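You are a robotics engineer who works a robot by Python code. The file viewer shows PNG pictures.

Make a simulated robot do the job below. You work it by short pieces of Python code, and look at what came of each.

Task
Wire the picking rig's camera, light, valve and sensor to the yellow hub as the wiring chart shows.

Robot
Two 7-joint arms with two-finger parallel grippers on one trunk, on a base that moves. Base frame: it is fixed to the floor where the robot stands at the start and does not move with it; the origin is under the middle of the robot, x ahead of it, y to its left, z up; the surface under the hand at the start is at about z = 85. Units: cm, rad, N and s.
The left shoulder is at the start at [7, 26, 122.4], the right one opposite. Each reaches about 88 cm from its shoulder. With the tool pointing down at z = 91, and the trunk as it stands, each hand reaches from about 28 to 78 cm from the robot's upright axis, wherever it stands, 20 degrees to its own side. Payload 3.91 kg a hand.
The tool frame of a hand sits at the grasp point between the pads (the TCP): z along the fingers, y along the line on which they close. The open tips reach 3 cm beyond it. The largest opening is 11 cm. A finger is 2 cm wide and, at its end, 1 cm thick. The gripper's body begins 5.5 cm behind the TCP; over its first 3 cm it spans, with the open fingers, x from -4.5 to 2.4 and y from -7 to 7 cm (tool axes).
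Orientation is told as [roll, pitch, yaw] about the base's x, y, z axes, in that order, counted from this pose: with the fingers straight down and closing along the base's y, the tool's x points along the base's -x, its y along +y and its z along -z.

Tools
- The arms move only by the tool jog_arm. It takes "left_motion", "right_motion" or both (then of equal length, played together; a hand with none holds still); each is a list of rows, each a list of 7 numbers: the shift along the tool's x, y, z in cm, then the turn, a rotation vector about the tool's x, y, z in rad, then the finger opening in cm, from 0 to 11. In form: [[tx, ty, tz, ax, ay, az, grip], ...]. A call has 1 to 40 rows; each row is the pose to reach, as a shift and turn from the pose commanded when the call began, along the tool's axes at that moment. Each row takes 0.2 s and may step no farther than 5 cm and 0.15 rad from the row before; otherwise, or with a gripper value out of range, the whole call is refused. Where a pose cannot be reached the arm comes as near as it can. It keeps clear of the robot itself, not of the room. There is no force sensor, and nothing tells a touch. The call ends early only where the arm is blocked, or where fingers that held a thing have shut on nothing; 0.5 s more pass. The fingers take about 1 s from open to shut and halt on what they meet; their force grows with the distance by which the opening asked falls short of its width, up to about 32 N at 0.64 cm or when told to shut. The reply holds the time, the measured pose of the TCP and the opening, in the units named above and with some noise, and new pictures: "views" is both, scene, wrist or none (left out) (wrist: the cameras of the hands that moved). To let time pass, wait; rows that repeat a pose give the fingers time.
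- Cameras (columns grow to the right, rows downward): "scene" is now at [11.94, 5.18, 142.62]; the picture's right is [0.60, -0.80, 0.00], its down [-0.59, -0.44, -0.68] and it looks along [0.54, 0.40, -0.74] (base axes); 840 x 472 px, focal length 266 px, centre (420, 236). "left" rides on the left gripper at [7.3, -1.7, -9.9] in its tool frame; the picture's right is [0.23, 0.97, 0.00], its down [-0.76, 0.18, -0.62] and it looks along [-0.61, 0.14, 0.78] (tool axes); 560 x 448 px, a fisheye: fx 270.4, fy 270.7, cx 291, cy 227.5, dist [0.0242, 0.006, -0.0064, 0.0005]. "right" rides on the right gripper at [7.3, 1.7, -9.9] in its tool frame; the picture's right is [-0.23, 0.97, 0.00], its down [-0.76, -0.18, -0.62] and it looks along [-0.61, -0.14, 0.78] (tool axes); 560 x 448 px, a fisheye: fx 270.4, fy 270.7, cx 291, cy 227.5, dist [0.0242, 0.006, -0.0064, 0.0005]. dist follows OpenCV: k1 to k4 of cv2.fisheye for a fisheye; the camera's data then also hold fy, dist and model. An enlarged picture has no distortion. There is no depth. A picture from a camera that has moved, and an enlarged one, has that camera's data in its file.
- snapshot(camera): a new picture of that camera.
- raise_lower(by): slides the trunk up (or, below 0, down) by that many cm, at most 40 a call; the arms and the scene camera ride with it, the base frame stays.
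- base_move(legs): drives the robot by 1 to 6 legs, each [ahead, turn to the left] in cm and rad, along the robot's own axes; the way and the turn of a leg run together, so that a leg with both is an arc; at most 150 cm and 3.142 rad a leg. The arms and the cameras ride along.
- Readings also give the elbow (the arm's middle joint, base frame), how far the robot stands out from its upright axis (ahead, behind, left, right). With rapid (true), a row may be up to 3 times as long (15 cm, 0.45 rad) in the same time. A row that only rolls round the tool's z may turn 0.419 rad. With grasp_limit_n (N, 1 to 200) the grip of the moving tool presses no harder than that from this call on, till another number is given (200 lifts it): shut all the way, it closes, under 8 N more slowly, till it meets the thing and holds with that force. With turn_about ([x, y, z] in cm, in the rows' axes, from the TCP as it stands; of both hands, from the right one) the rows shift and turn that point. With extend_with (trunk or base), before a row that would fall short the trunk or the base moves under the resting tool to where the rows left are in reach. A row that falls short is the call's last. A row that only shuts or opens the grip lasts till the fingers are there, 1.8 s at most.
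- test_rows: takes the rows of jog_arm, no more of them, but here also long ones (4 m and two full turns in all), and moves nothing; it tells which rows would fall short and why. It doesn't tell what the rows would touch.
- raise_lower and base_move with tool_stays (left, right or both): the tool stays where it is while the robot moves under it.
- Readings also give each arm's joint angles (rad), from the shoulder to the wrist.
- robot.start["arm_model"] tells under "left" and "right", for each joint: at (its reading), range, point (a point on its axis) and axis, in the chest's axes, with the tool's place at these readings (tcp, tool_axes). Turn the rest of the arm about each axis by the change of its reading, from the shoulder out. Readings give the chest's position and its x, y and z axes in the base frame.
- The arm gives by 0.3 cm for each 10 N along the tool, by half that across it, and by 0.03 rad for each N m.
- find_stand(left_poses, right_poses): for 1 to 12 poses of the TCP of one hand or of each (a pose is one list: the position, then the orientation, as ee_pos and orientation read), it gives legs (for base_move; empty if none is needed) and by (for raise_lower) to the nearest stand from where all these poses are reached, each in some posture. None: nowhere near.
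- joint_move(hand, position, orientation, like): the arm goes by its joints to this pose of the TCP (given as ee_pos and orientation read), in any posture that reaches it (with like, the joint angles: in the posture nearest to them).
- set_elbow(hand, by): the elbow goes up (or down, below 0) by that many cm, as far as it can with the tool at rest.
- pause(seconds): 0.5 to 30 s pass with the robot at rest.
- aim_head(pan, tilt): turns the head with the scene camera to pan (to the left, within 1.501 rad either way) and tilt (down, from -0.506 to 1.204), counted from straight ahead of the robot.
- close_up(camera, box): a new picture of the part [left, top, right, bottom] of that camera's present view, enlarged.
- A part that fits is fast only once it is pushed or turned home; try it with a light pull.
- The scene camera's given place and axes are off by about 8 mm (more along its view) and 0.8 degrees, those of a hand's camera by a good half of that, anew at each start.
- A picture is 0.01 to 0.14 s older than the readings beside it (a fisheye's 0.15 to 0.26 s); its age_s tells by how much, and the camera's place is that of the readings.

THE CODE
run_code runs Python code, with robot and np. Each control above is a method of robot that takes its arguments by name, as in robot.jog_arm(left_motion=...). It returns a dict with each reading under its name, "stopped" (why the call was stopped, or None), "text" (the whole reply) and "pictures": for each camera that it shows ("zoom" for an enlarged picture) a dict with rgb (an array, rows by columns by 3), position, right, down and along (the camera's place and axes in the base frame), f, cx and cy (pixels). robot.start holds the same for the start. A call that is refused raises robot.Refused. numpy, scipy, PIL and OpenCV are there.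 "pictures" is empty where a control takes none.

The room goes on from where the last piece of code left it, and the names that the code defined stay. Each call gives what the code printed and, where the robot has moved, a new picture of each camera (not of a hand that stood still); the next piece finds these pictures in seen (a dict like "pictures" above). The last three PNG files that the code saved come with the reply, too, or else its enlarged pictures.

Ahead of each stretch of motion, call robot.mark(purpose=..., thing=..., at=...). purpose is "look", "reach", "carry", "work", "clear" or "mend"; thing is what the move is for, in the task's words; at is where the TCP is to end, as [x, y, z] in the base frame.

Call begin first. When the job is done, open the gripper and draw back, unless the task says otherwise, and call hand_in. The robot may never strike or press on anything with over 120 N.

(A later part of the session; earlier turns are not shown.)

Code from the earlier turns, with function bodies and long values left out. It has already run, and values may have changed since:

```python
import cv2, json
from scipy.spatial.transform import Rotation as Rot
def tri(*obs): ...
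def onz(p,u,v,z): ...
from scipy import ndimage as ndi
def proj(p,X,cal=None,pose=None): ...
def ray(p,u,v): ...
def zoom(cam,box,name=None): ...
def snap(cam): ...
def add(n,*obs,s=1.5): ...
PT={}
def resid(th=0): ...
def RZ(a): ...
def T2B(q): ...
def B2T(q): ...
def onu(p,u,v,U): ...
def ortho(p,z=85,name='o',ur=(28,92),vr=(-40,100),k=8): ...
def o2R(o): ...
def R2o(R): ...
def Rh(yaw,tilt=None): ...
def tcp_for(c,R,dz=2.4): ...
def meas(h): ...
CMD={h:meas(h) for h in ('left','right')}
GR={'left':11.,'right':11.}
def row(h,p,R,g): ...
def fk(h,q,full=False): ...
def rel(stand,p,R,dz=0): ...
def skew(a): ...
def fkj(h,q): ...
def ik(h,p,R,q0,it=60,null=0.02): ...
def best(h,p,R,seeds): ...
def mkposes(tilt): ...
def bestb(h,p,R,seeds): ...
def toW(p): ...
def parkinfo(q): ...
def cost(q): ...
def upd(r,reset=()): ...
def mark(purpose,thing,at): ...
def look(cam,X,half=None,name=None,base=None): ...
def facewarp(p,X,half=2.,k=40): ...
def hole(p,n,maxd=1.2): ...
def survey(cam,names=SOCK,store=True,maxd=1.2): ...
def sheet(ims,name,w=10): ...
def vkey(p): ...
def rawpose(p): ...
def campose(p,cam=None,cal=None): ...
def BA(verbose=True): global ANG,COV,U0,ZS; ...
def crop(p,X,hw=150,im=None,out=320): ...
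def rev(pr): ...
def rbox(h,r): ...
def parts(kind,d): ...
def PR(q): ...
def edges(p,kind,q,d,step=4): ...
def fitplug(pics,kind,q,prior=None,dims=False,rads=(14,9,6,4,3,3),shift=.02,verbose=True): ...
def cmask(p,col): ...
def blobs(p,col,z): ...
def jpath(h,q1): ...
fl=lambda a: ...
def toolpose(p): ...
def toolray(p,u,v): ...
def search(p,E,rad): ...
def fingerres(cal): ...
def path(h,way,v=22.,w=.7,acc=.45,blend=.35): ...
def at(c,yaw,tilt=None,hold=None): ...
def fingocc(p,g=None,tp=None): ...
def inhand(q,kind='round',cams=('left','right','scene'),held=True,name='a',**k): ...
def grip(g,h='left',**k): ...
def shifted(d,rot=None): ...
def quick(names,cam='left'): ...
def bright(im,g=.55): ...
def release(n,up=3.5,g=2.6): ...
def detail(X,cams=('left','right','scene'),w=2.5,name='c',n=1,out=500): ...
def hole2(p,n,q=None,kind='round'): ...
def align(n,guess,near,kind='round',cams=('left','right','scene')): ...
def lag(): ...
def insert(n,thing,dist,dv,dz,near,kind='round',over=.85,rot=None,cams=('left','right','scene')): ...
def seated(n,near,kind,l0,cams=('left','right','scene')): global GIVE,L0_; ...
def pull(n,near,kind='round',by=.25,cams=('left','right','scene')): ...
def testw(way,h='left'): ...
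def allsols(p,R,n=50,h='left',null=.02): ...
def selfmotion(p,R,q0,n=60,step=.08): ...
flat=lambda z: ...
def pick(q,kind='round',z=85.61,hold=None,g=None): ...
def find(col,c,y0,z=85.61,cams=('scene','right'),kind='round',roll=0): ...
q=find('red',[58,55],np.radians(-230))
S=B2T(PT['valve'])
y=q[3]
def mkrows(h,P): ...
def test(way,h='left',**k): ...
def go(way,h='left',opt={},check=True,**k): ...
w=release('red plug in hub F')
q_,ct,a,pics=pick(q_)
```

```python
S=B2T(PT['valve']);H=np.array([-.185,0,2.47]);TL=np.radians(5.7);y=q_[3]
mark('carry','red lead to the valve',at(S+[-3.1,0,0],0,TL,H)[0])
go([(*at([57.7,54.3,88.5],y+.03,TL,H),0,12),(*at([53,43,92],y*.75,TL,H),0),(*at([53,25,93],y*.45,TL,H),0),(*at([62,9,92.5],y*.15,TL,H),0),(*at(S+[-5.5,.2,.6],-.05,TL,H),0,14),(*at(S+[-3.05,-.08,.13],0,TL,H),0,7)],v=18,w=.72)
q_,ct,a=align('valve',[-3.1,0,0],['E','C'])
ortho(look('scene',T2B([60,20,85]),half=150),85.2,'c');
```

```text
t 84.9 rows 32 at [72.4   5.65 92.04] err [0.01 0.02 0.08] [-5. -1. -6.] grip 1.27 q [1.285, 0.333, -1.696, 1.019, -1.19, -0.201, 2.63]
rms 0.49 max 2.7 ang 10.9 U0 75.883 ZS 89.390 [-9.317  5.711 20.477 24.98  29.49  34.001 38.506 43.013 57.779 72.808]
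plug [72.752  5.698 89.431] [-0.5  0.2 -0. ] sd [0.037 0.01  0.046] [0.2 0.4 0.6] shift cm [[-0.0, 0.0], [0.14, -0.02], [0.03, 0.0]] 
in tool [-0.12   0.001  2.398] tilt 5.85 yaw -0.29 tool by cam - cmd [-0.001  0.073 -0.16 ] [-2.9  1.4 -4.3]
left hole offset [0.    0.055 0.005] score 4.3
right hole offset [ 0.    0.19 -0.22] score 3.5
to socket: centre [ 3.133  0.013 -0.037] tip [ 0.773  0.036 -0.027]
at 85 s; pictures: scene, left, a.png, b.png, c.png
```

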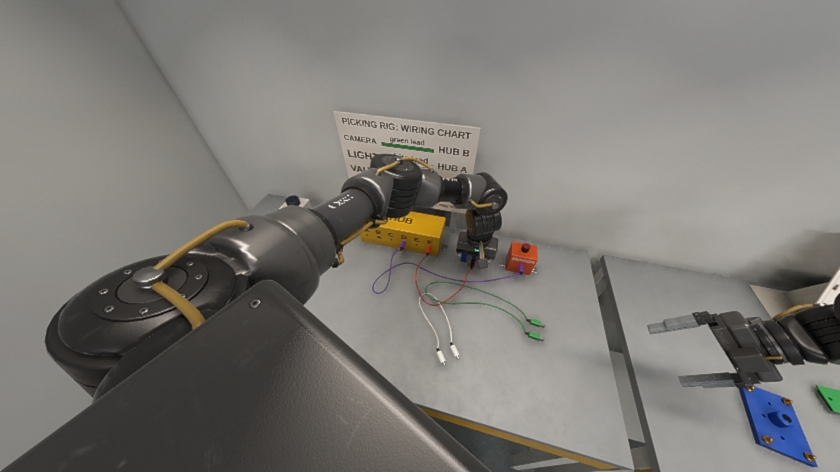

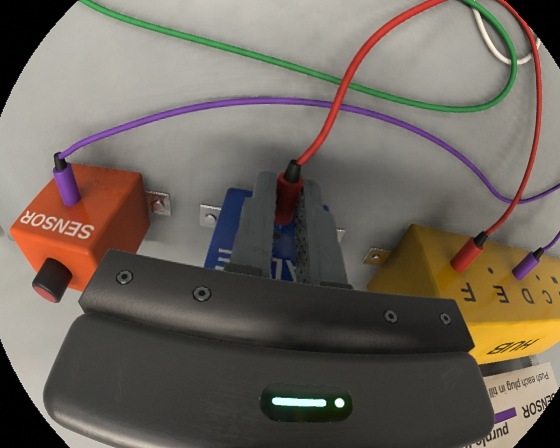

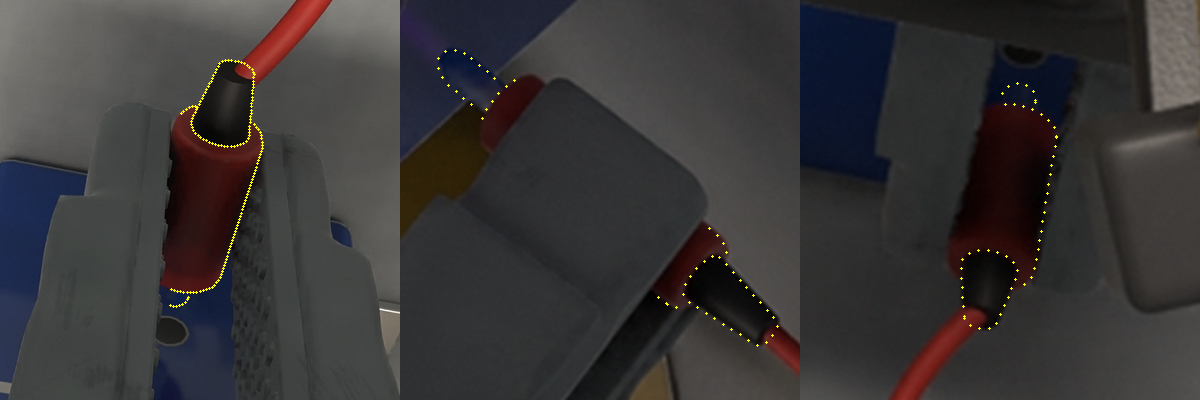

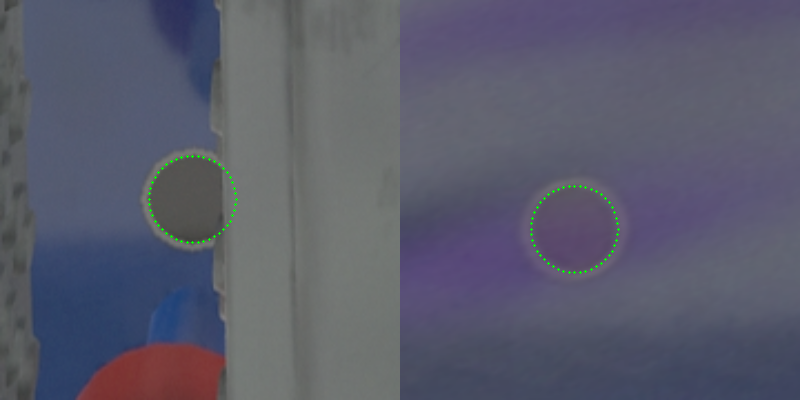

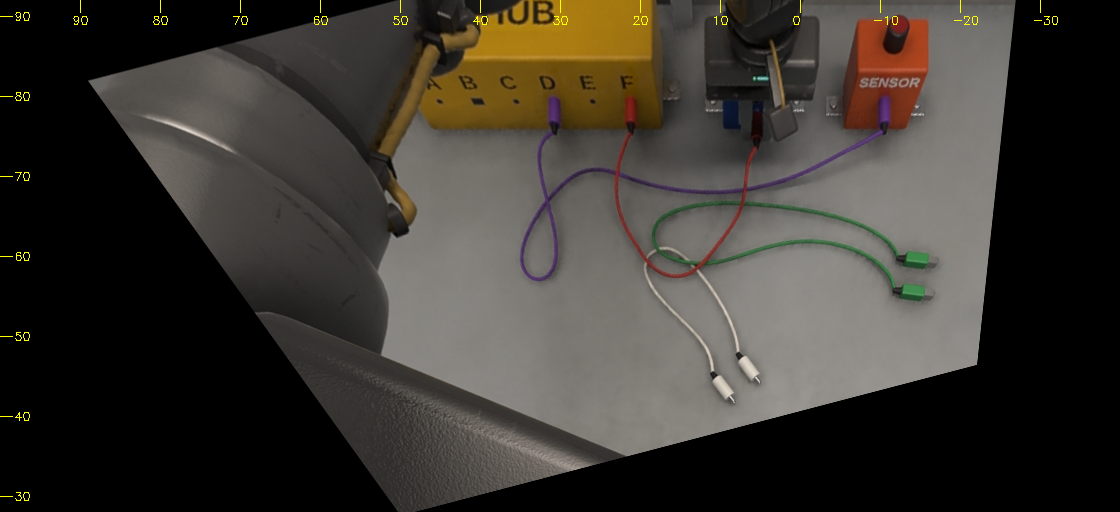

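```python
def align(n,guess,near,kind='round',cams=('left','right','scene'),fix=('left','right'),first=True):
    if first: quick(near)
    S=B2T(PT[n]);q=np.r_[S+guess,0,0,0];ims=[]
    for cam in fix:
        p=look(cam,PT[n],half=50 if cam=='left' else 25);d,s,im=hole2(p,n,q,kind);ims.append(im);print(cam,'hole offset',d,'score %.1f'%s)
        if s>1.2: add(n,({k:v for k,v in p.items() if k!='rgb'},*proj(p,PT[n]+T2B(d))),s=p['f']*(.00025+.008/np.linalg.norm(PT[n]-p['position'])))
    BA(False);S=B2T(PT[n])
    q,ct,a,pics=inhand(q,kind,cams=cams);sheet(ims,'b')
    c,Rp=PR(q);tip=B2T(c+Rp[:,0]*(2.36 if kind=='round' else 2.8));print('to socket: centre',S-q[:3],'tip',S-tip)
    return q,ct,a
q_,ct,a=align('valve',[-3.1,0,0],[],first=False)
```

```text
left hole offset [0.    0.055 0.005] score 4.0
right hole offset [ 0.    0.19 -0.22] score 3.7
rms 0.49 max 2.7 ang 10.91 U0 75.884 ZS 89.390 [-9.323  5.707 20.471 24.974 29.485 33.995 38.501 43.007 57.773 72.802]
plug [72.725  5.642 89.451] [-0.6  0.2 -0. ] sd [0.038 0.01  0.046] [0.2 0.4 0.6] shift cm [[-0.0, -0.0], [-0.03, -0.01], [-0.01, -0.02]] 
in tool [-0.126  0.003  2.408] tilt 5.8 yaw -0.3 tool by cam - cmd [-0.036  0.024 -0.13 ] [-3.2  1.4 -4.7]
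to socket: centre [ 3.161  0.065 -0.058] tip [ 0.801  0.089 -0.051]
at 85 s; pictures: a.png, b.png
```

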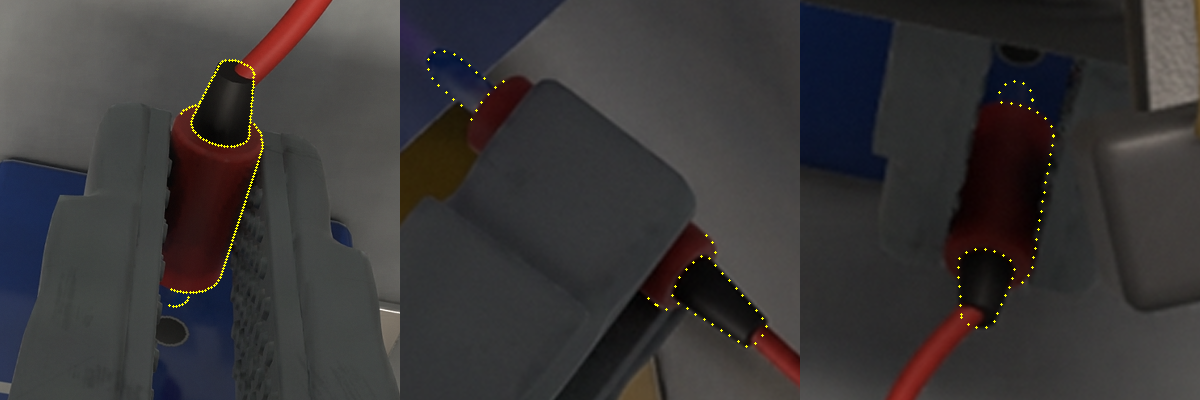

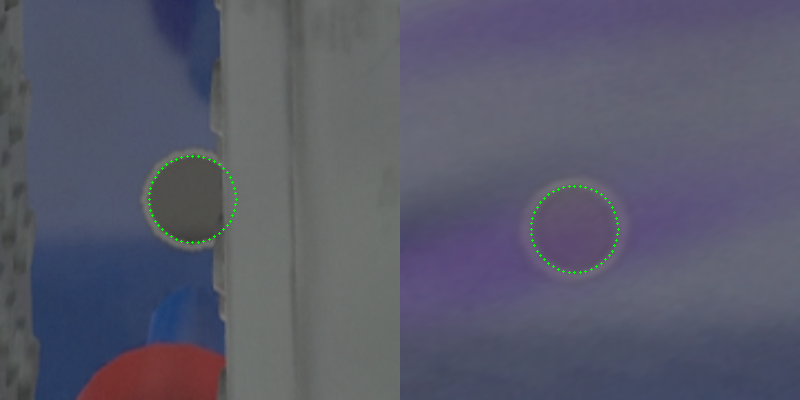

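```python
q_=insert('valve','red lead into the valve',3.15,.065,-.035,['E','C'],rot=[0,0,.008])
```

```text
t 86.5 rows 5 at [73.52  5.74 91.88] err [-0.2   0.06 -0.05] [1. 0. 1.] grip 1.27 q [1.29, 0.302, -1.703, 0.925, -1.189, -0.169, 2.592]
give [-0.244  0.014 -0.102]
t 87.6 rows 5 at [74.14  5.78 91.95] err [-0.86  0.09  0.02] [ 4. 19. -4.] grip 1.27 q [1.293, 0.271, -1.714, 0.831, -1.187, -0.12, 2.531]
give [-0.825  0.036  0.013]
rms 0.49 max 2.7 ang 10.91 U0 75.884 ZS 89.393 [-9.325  5.706 20.47  24.973 29.483 33.993 38.499 43.005 57.77  72.798]
plug [74.48   5.699 89.438] [0.2 1.3 0. ] sd [0.04  0.012 0.052] [0.3 0.5 0.6] shift cm [[0.0, -0.0], [-0.02, -0.03], [0.02, -0.0]] 
in tool [-0.128  0.006  2.415] tilt 5.92 yaw -0.01 tool by cam - cmd [-0.84  -0.002 -0.094] [ 4.3 19.1 -4.5]
to socket [ 1.406  0.007 -0.042] give [-0.834  0.023 -0.01 ]
at 88 s; pictures: scene, left, a.png, c.png
```

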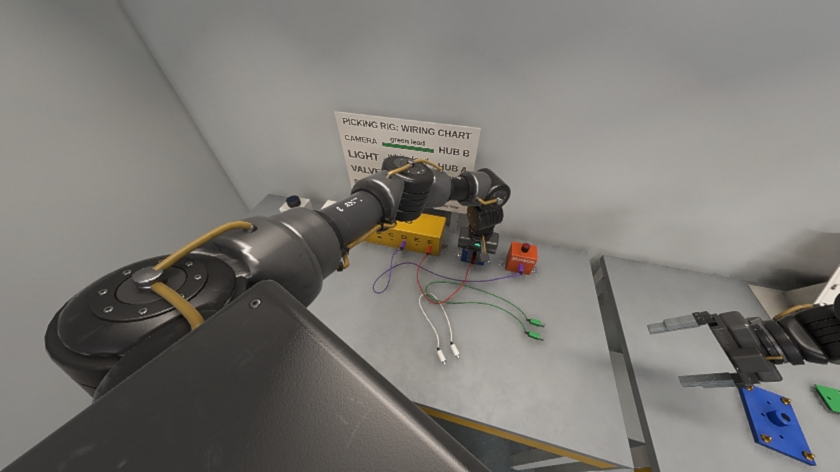

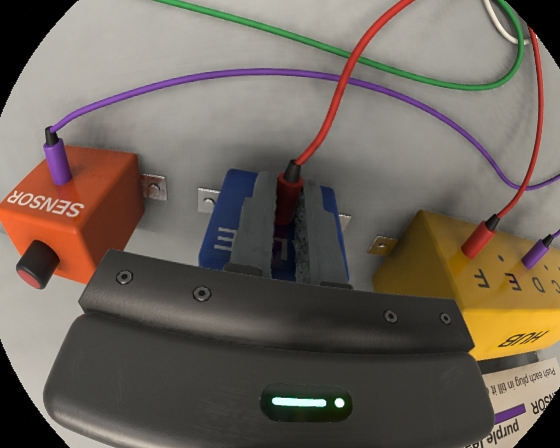

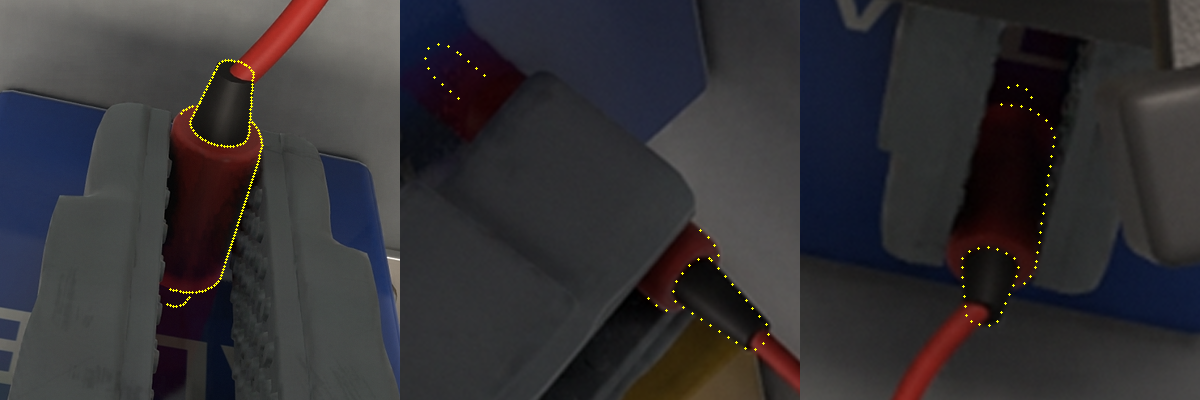

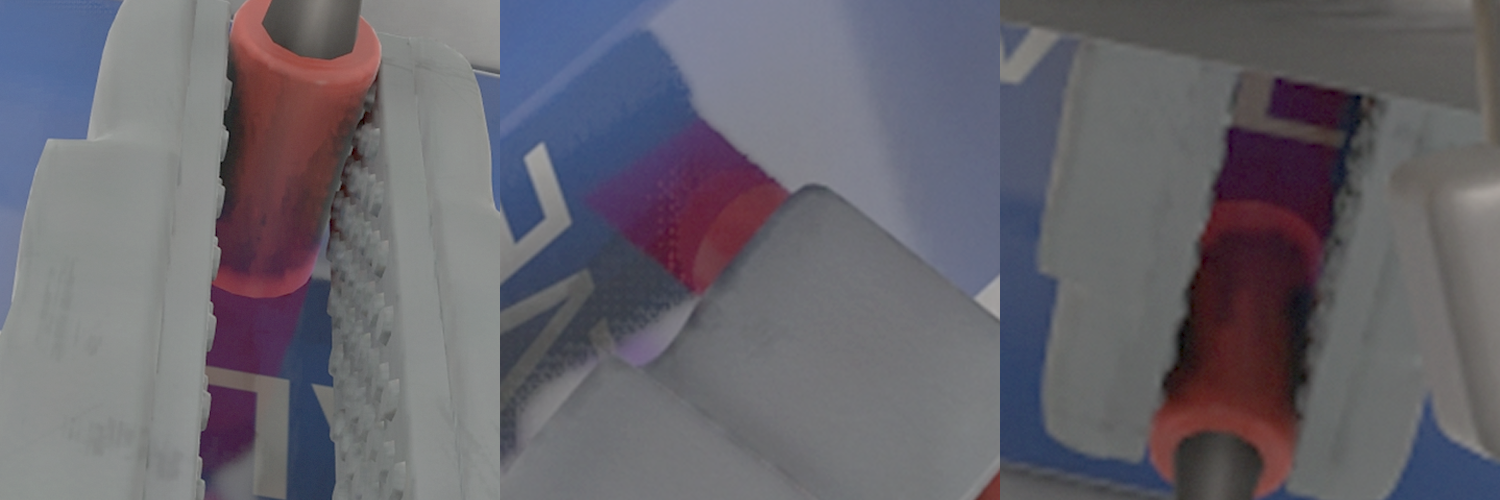

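```python
q_=pull('valve',['E','C'])
COL='wh'
q=find('wh',[43.6,9.6],np.radians(-142));y=q[3];S=B2T(PT['light'])
print(test([(*at(B2T(PT['valve'])+[-1.8,0,3.5],0),3),(*at([60,7,93],y/2),3),(*at(q[:3]+[0,0,2.2],y),3),(*at(q[:3],y),3),(*at(q[:3]+[0,0,3],y),3),(*at([46,35,90],y*.7),3),(*at([56,55,91],y*.3),3),(*at(S+[-6,0,1],-.05),3),(*at(S+[-.5,0,0],0),3)]))
```

```text
t 88.8 rows 4 at [74.1   5.77 91.92] err [ 0.19  0.09 -0.01] [-1.  3. -1.] grip 1.27 q [1.29, 0.297, -1.7, 0.901, -1.185, -0.164, 2.567]
rms 0.49 max 2.8 ang 10.9 U0 75.881 ZS 89.387 [-9.317  5.712 20.475 24.978 29.488 33.998 38.504 43.01  57.777 72.807]
plug [74.454  5.673 89.437] [ 0.3  0.  -0. ] sd [0.04  0.011 0.05 ] [0.2 0.5 0.6] shift cm [[0.0, -0.0], [-0.05, -0.03], [0.0, -0.01]] 
in tool [-0.13   0.008  2.409] tilt 5.64 yaw 0.03 tool by cam - cmd [ 0.175 -0.033 -0.107] [ 2.5  1.7 -2.5]
to socket [ 1.429  0.039 -0.047] give [ 0.195  0.007 -0.031]
plug [43.452  9.639 85.603] [-143.    0.    0.] sd [0.038 0.05  0.041] [0.7 0.4 0.6] shift cm [[0.0, 0.03], [-0.03, -0.01]] 
every row is in reach
at 89 s; pictures: scene, right, a.png, c.png, b.png
```

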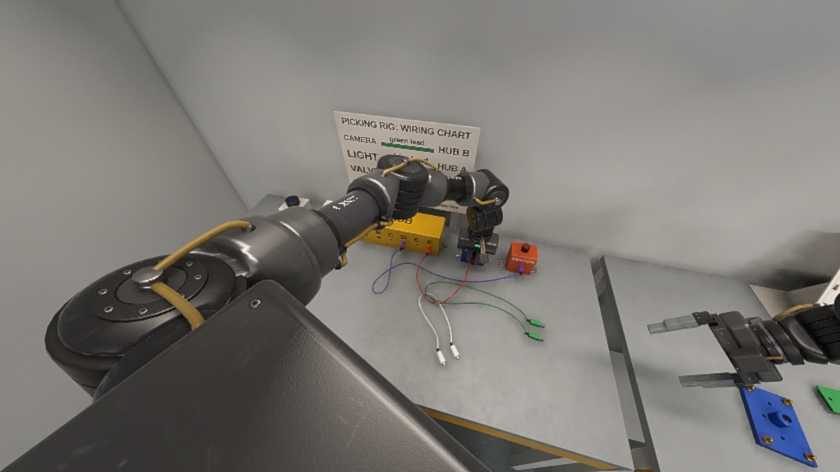

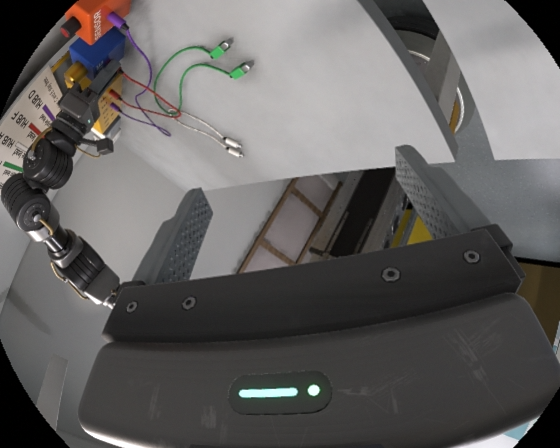

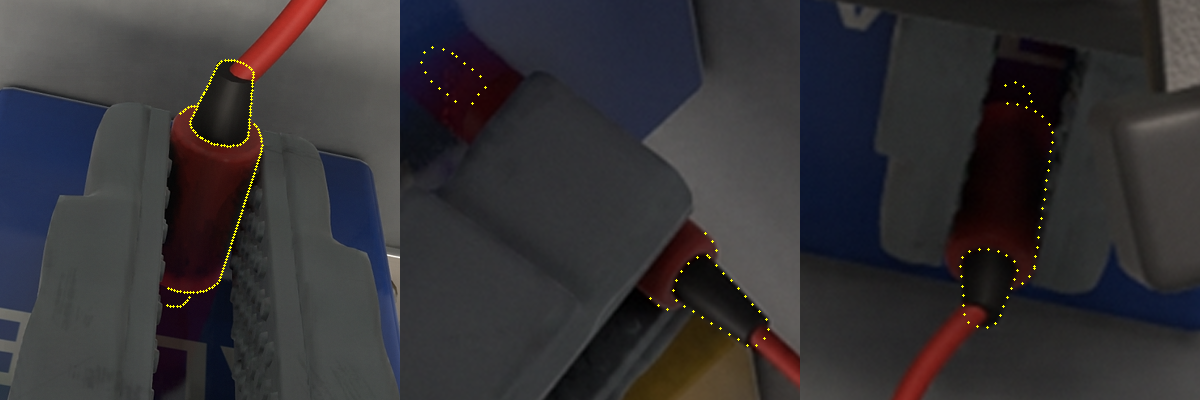

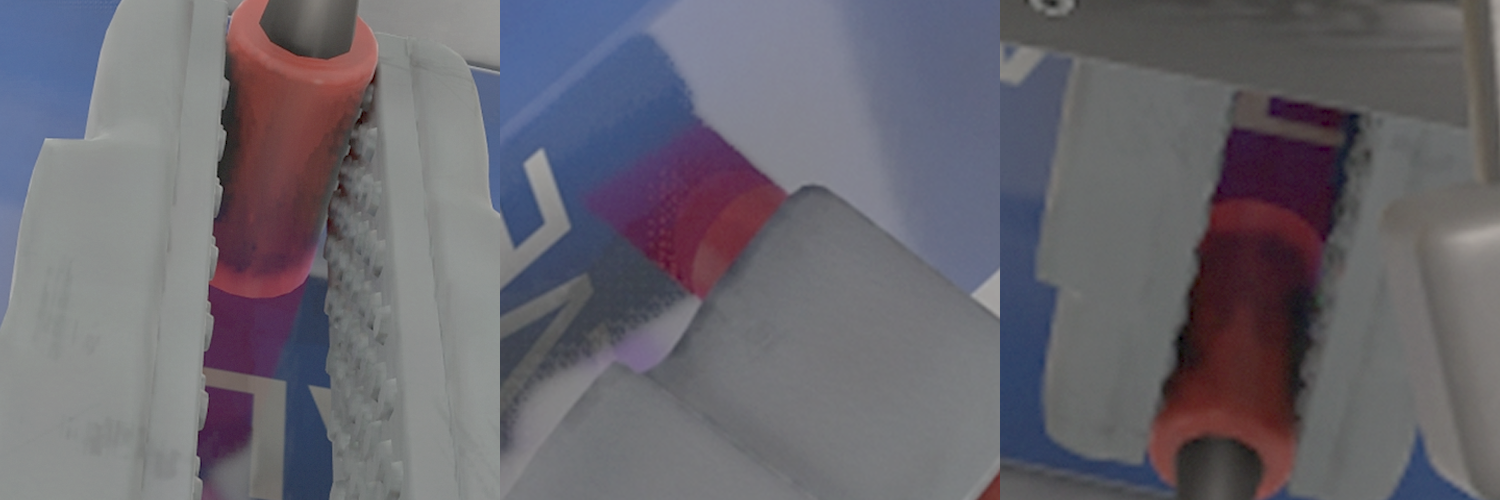

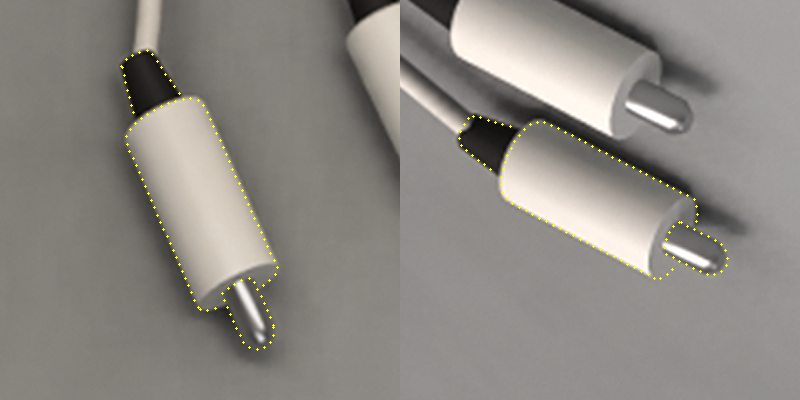

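```python
w=release('red plug in the valve',up=3)
mark('reach','white lead, first plug',at(q[:3],y)[0])
go([w,(*at([62,7.5,92],y/2),2.6),(*at(q[:3]+[0,0,2.2],y),2.6)],w=.72)
q_,ct,a,pics=inhand(q,held=False)
```

```text
t 89.9 rows 3 at [74.14  5.79 91.97] err [0.11 0.1  0.04] [-2. -1.  1.] grip 2.56 q [1.29, 0.293, -1.7, 0.892, -1.185, -0.162, 2.564]
t 94.4 rows 21 at [43.81  9.84 90.15] err [-0.   -0.07 -0.07] [ 2. -4.  2.] grip 2.56 q [1.297, 0.433, -2.056, 2.061, -1.04, -0.445, 1.0]
plug [43.232  9.638 85.446] [-143.7   -0.2   -0. ] sd [0.036 0.035 0.066] [0.2 0.7 0.6] shift cm [[-0.0, -0.0], [-0.02, 0.03], [0.1, -0.04]] 
in tool [-0.168 -0.204  4.697] tilt 5.46 yaw -0.84 tool by cam - cmd [ 0.031 -0.037 -0.115] [-0.6 -7.2  3.2]
at 94 s; pictures: scene, left, a.png
```

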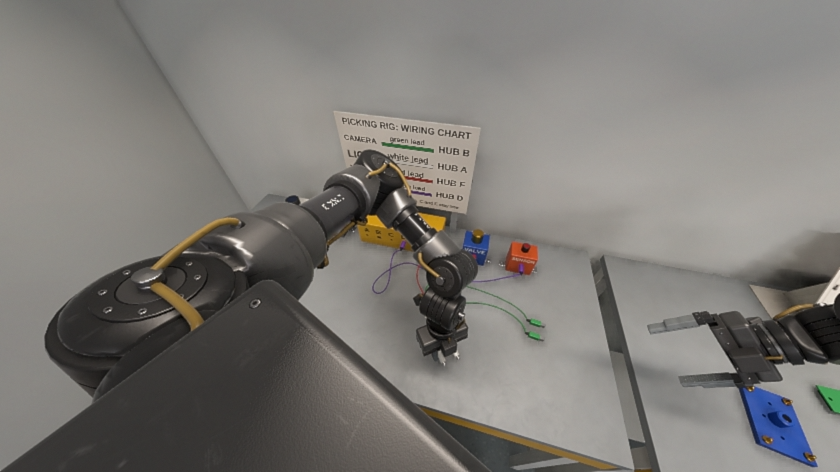

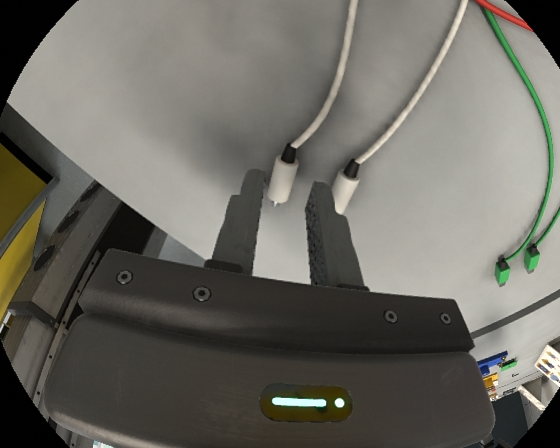

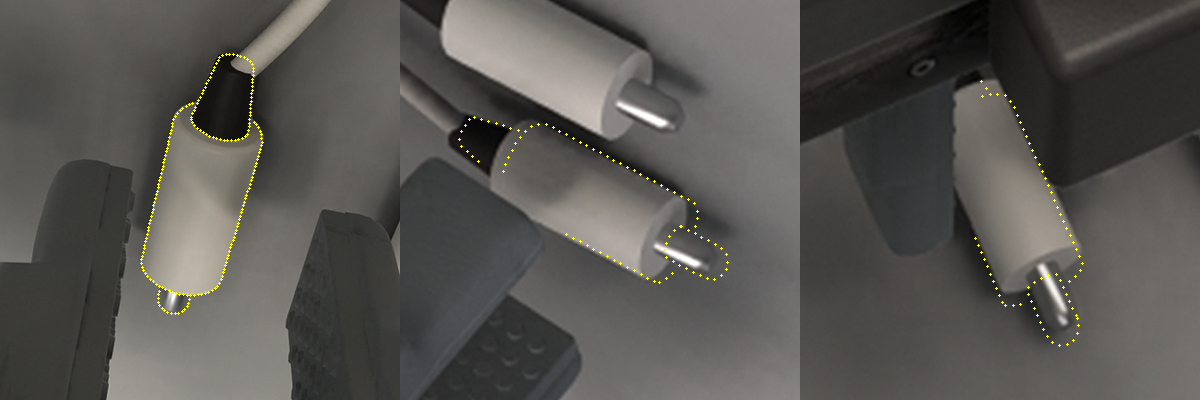

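```python
def search(p,E,rad):
    if 'sm' not in p: p['sm']=cv2.GaussianBlur(p['rgb'].astype(np.float32),(0,0),.8)
    s=np.arange(-rad-1,rad+1.01,.25);xy=(E[:,None,3:5]+s[None,:,None]*E[:,None,5:7]-.5).astype(np.float32)
    I=cv2.remap(p['sm'],xy[...,0],xy[...,1],cv2.INTER_LINEAR,borderMode=cv2.BORDER_REPLICATE)
    r,g,b=I.transpose(2,0,1);L=I.mean(2);nm=200/(L+100);cone=(E[:,7]==0)[:,None]
    if COL=='wh':
        J=np.log(I+20)*110;D=J[:,:-8]-J[:,8:]
        G=np.where(cone,-D.mean(2),np.linalg.norm(D,axis=2)*np.where(D[...,2]>0,1,.5))
    else:
        C={'red':(r-g)*nm,'pur':(b-g)*nm,'gr':(g-r)*nm}[COL];G=C[:,:-8]-C[:,8:];G=np.where(cone,-G,G)
    G[E[:,7]==2]=0
    g=ndi.gaussian_filter1d(G,2,axis=1);s=s[4:-4]
    j=(g*np.exp(-.5*(s/rad)**2)).argmax(1);st=g[np.arange(len(E)),j]
    return E[:,3:5]+s[j,None]*E[:,5:7],np.clip((st-6)/15,0,1)*((j>0)&(j<len(s)-1))
q_,ct,a,pics=inhand(q,held=False,rads=(10,7,5,4,3,3))
```

```text
plug [43.304  9.715 85.585] [-143.5    0.4   -0. ] sd [0.018 0.018 0.035] [0.1 0.4 0.6] shift cm [[-0.0, 0.0], [-0.04, -0.1], [0.09, -0.1]] 
in tool [-0.078 -0.221  4.548] tilt 6.11 yaw -0.64 tool by cam - cmd [ 0.031 -0.037 -0.115] [-0.6 -7.2  3.2]
at 94 s; pictures: a.png
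```

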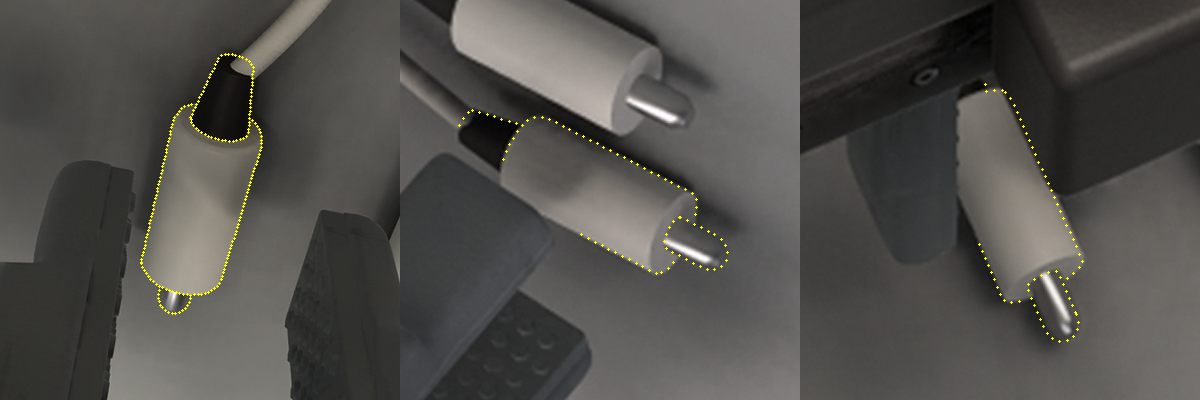

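```python
q_,ct,a,pics=pick(q_)
```

```text
t 95.4 rows 4 at [43.55 10.02 88.02] err [-0.09 -0.   -0.08] [ 2. -2.  4.] grip 2.56 q [1.248, 0.435, -2.065, 2.007, -1.007, -0.466, 0.934]
t 96.2 grip 1.23 [-0.206 -0.039 -0.055]
plug [43.427  9.911 85.531] [-143.1   -0.7   -0. ] sd [0.021 0.024 0.039] [0.2 0.4 0.6] shift cm [[0.0, -0.0], [0.16, 0.17], [0.04, 0.13]] 
in tool [0.002 0.003 2.442] tilt 5.02 yaw 0.19 tool by cam - cmd [-0.022  0.035 -0.144] [ 2.2 -4.5  2.8]
at 96 s; pictures: scene, left, a.png
```

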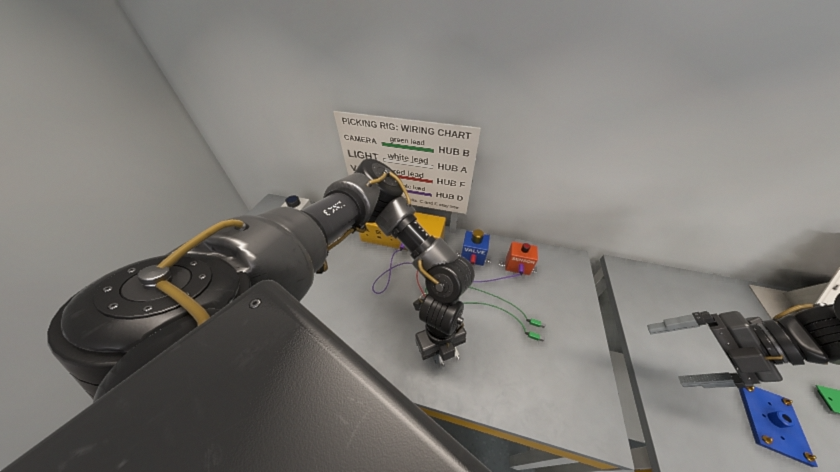

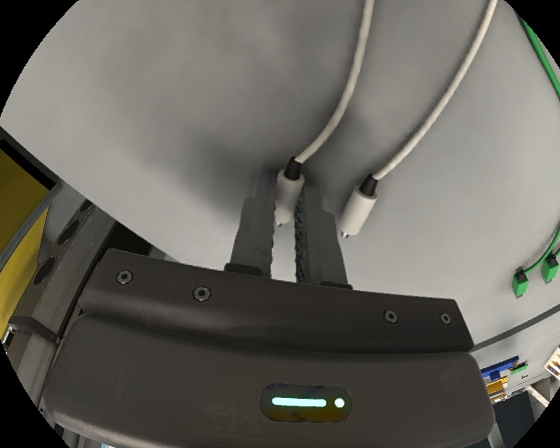

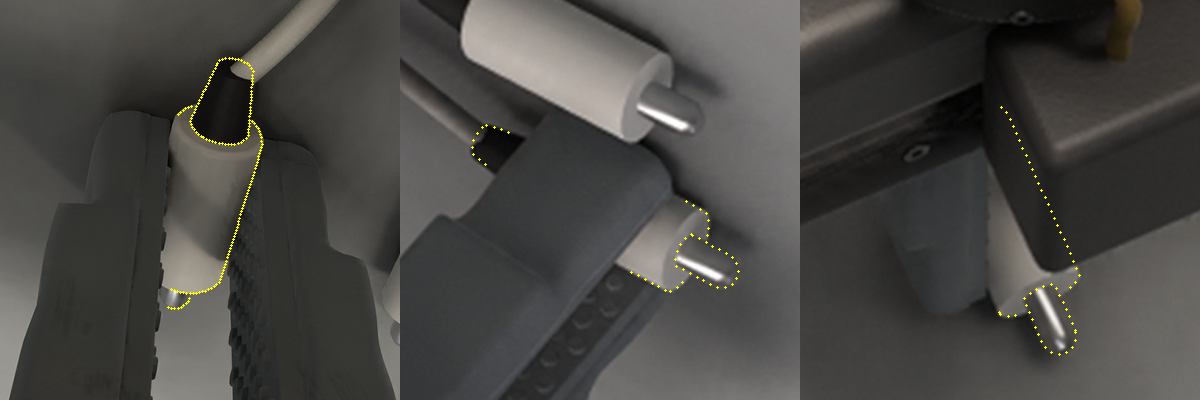

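```python
S=B2T(PT['light']);H=np.array([0.,0,2.44]);TL=np.radians(5.4);y=q_[3]
mark('carry','white lead to the light',at(S+[-3.1,0,0],0,TL,H)[0])
go([(*at([43.2,10.5,88],y,TL,H),0,12),(*at([46,45,89],y*.5,TL,H),0),(*at([56,57.5,91],y*.2,TL,H),0),(*at(S+[-5.5,0,.5],-.03,TL,H),0,16),(*at(S+[-3.05,-.08,.1],0,TL,H),0,7)],v=18,w=.72)
q_,ct,a=align('light',[-3.1,0,0],['A','B','C','camera'],cams=('left','right'))
ortho(look('scene',T2B([58,30,85]),half=150),85.2,'c');
```

```text
t 101.6 rows 25 at [72.57 57.78 91.82] err [-0.03  0.08 -0.1 ] [ 4. -1.  2.] grip 1.23 q [1.288, 1.194, -1.993, 0.993, -0.829, 0.229, 1.895]
rms 0.49 max 2.8 ang 10.91 U0 75.883 ZS 89.386 [-9.326  5.704 20.469 24.974 29.485 33.996 38.506 43.005 57.779 72.816]
left hole offset [ 0.    -0.015  0.005] score 3.8
right hole offset [0.    0.015 0.015] score 0.4
rms 0.49 max 2.8 ang 10.91 U0 75.883 ZS 89.386 [-9.327  5.702 20.467 24.971 29.482 33.993 38.503 43.003 57.771 72.813]
plug [72.672 57.736 89.533] [-0.2  0.3  0. ] sd [0.033 0.009 0.042] [0.2 0.5 0.6] shift cm [[-0.0, -0.0], [0.0, -0.05]] 
in tool [ 0.077 -0.006  2.339] tilt 5.68 yaw -0.25 tool by cam - cmd [-0.078  0.049 -0.046] [3.3 0.1 1.7]
to socket: centre [ 3.207  0.035 -0.146] tip [ 0.847  0.042 -0.134]
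at 102 s; pictures: scene, left, a.png, b.png, c.png
```

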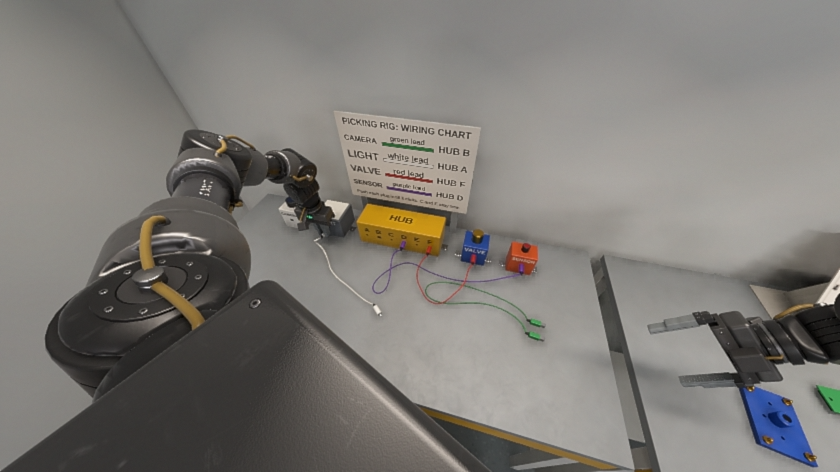

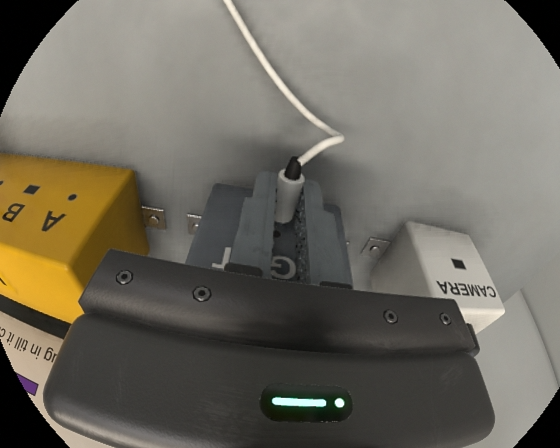

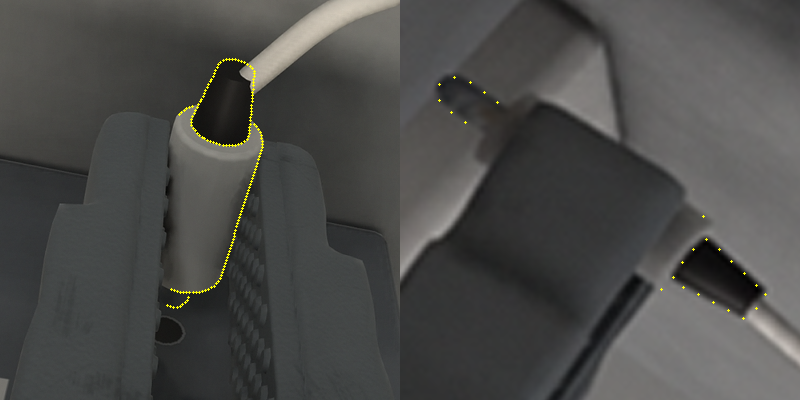

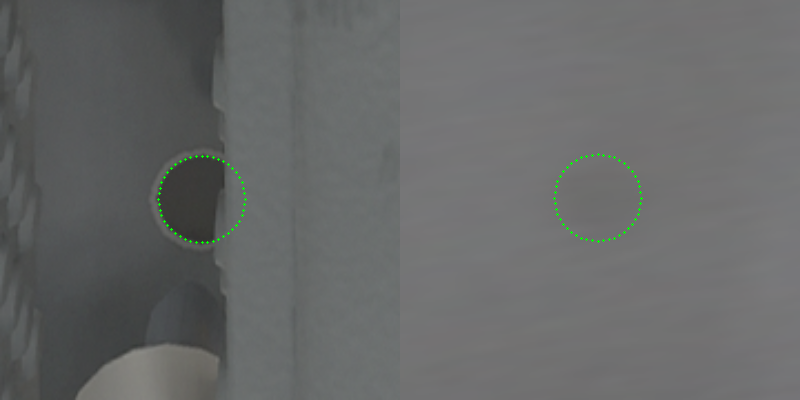

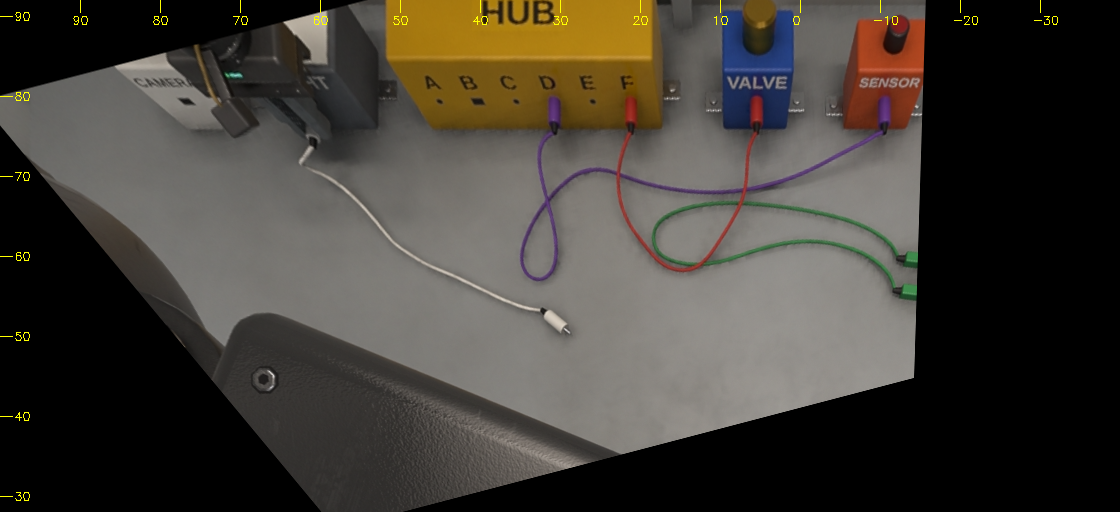

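```python
q_=insert('light','white lead into the light',3.17,.04,-.09,['A','B','C','camera'],cams=('left','right'))
```

```text
t 102.9 rows 5 at [73.65 57.72 91.9 ] err [-0.31 -0.    0.07] [ 2.  4. -2.] grip 1.23 q [1.279, 1.143, -2.0, 0.901, -0.84, 0.279, 1.873]
give [-0.312 -0.101  0.163]
t 104.4 rows 5 at [74.35 57.74 91.92] err [-0.88  0.01  0.09] [ 3. 16.  1.] grip 1.23 q [1.271, 1.094, -2.014, 0.805, -0.853, 0.339, 1.848]
give [-0.858 -0.042  0.14 ]
rms 0.49 max 2.8 ang 10.93 U0 75.883 ZS 89.391 [-9.342  5.687 20.451 24.955 29.465 33.976 38.485 42.985 57.753 72.795]
plug [74.435 57.743 89.51 ] [ 0.1  1.6 -0. ] sd [0.032 0.009 0.043] [0.2 0.4 0.6] shift cm [[-0.0, 0.0], [0.01, -0.05]] 
in tool [ 0.086 -0.006  2.334] tilt 5.86 yaw 0.03 tool by cam - cmd [-0.894  0.033  0.018] [ 3.5 19.6  1.8]
to socket [ 1.444  0.01  -0.119] give [-0.834 -0.04   0.127]
at 104 s; pictures: scene, left, a.png, c.png
```

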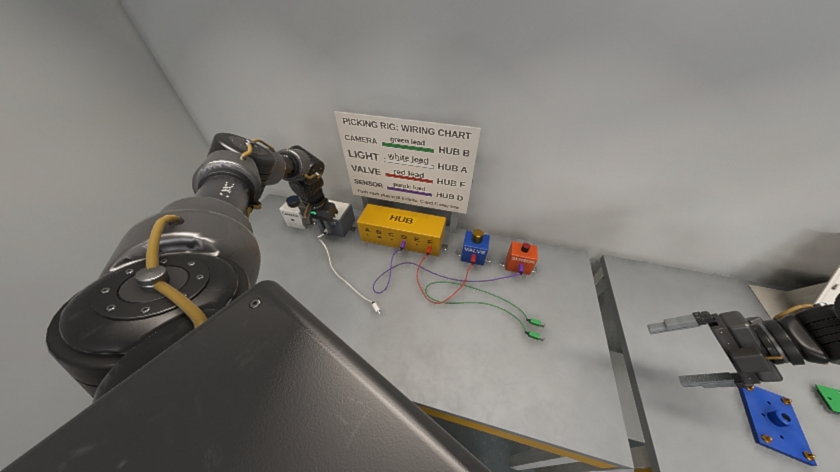

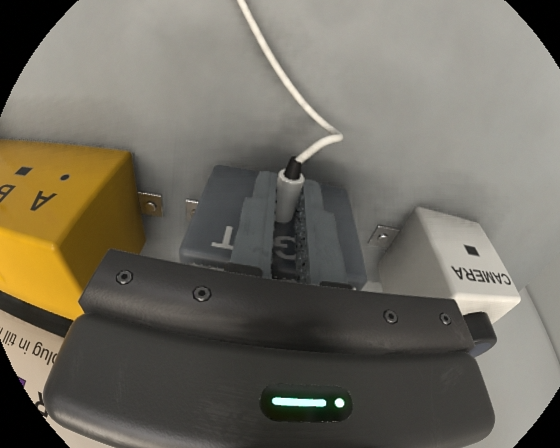

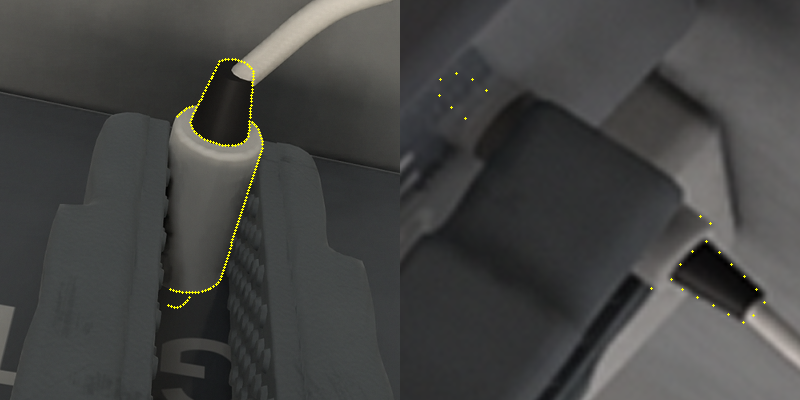

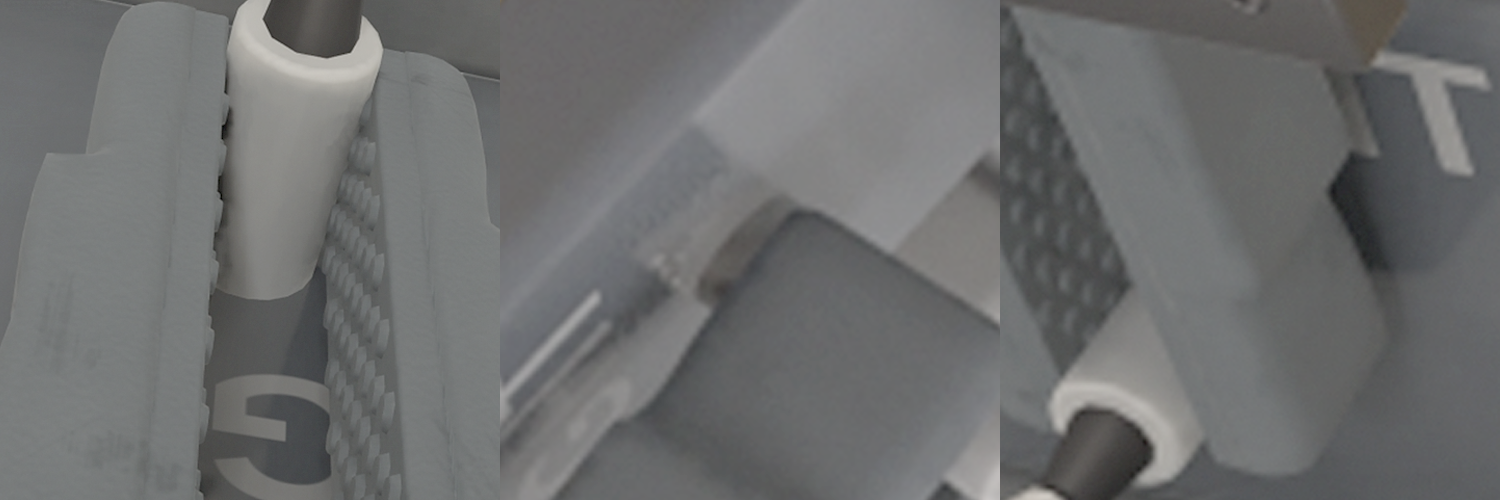

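```python
def pull(n,near,kind='round',by=.25,cams=('left','right','scene')):
    go([(*shifted([GIVE[0]-by,GIVE[1]*.5,GIVE[2]*.6]),0,3)],acc=.3)
    return seated(n,near,kind,L0_,cams)
q_=pull('light',['A','B','C','camera'],cams=('left','right'))
q=find('wh',[52.5,31],np.radians(-130));y=q[3];S=B2T(PT['A'])
print(test([(*at(B2T(PT['light'])+[-1.8,0,3.5],0),3),(*at([62,43,93],y/2),3),(*at(q[:3]+[0,0,2.2],y),3),(*at(q[:3],y),3),(*at(q[:3]+[0,0,3],y),3),(*at([62,38,92],y*.4),3),(*at(S+[-6,0,1],-.05),3),(*at(S+[-.5,0,0],0),3)]))
```

```text
t 105.6 rows 4 at [74.32 57.72 91.89] err [ 0.16  0.03 -0.01] [ 3.  0. -0.] grip 1.23 q [1.276, 1.136, -1.991, 0.881, -0.84, 0.283, 1.864]
rms 0.49 max 2.8 ang 10.93 U0 75.881 ZS 89.396 [-9.343  5.685 20.447 24.95  29.459 33.969 38.475 42.977 57.743 72.779]
plug [74.442 57.747 89.466] [-0.   0.2  0. ] sd [0.034 0.009 0.043] [0.2 0.5 0.6] shift cm [[-0.0, -0.0], [-0.01, -0.06]] 
in tool [ 0.075 -0.008  2.349] tilt 5.59 yaw -0.03 tool by cam - cmd [ 0.138  0.055 -0.091] [ 4.8 -0.4  0.6]
to socket [ 1.436 -0.004 -0.069] give [ 0.204 -0.02   0.02 ]
plug [52.121 31.036 85.596] [-131.5   -0.1    0. ] sd [0.039 0.057 0.041] [0.5 0.5 0.6] shift cm [[-0.01, 0.03], [-0.02, -0.01]] 
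every row is in reach
at 106 s; pictures: scene, a.png, c.png, b.png
```

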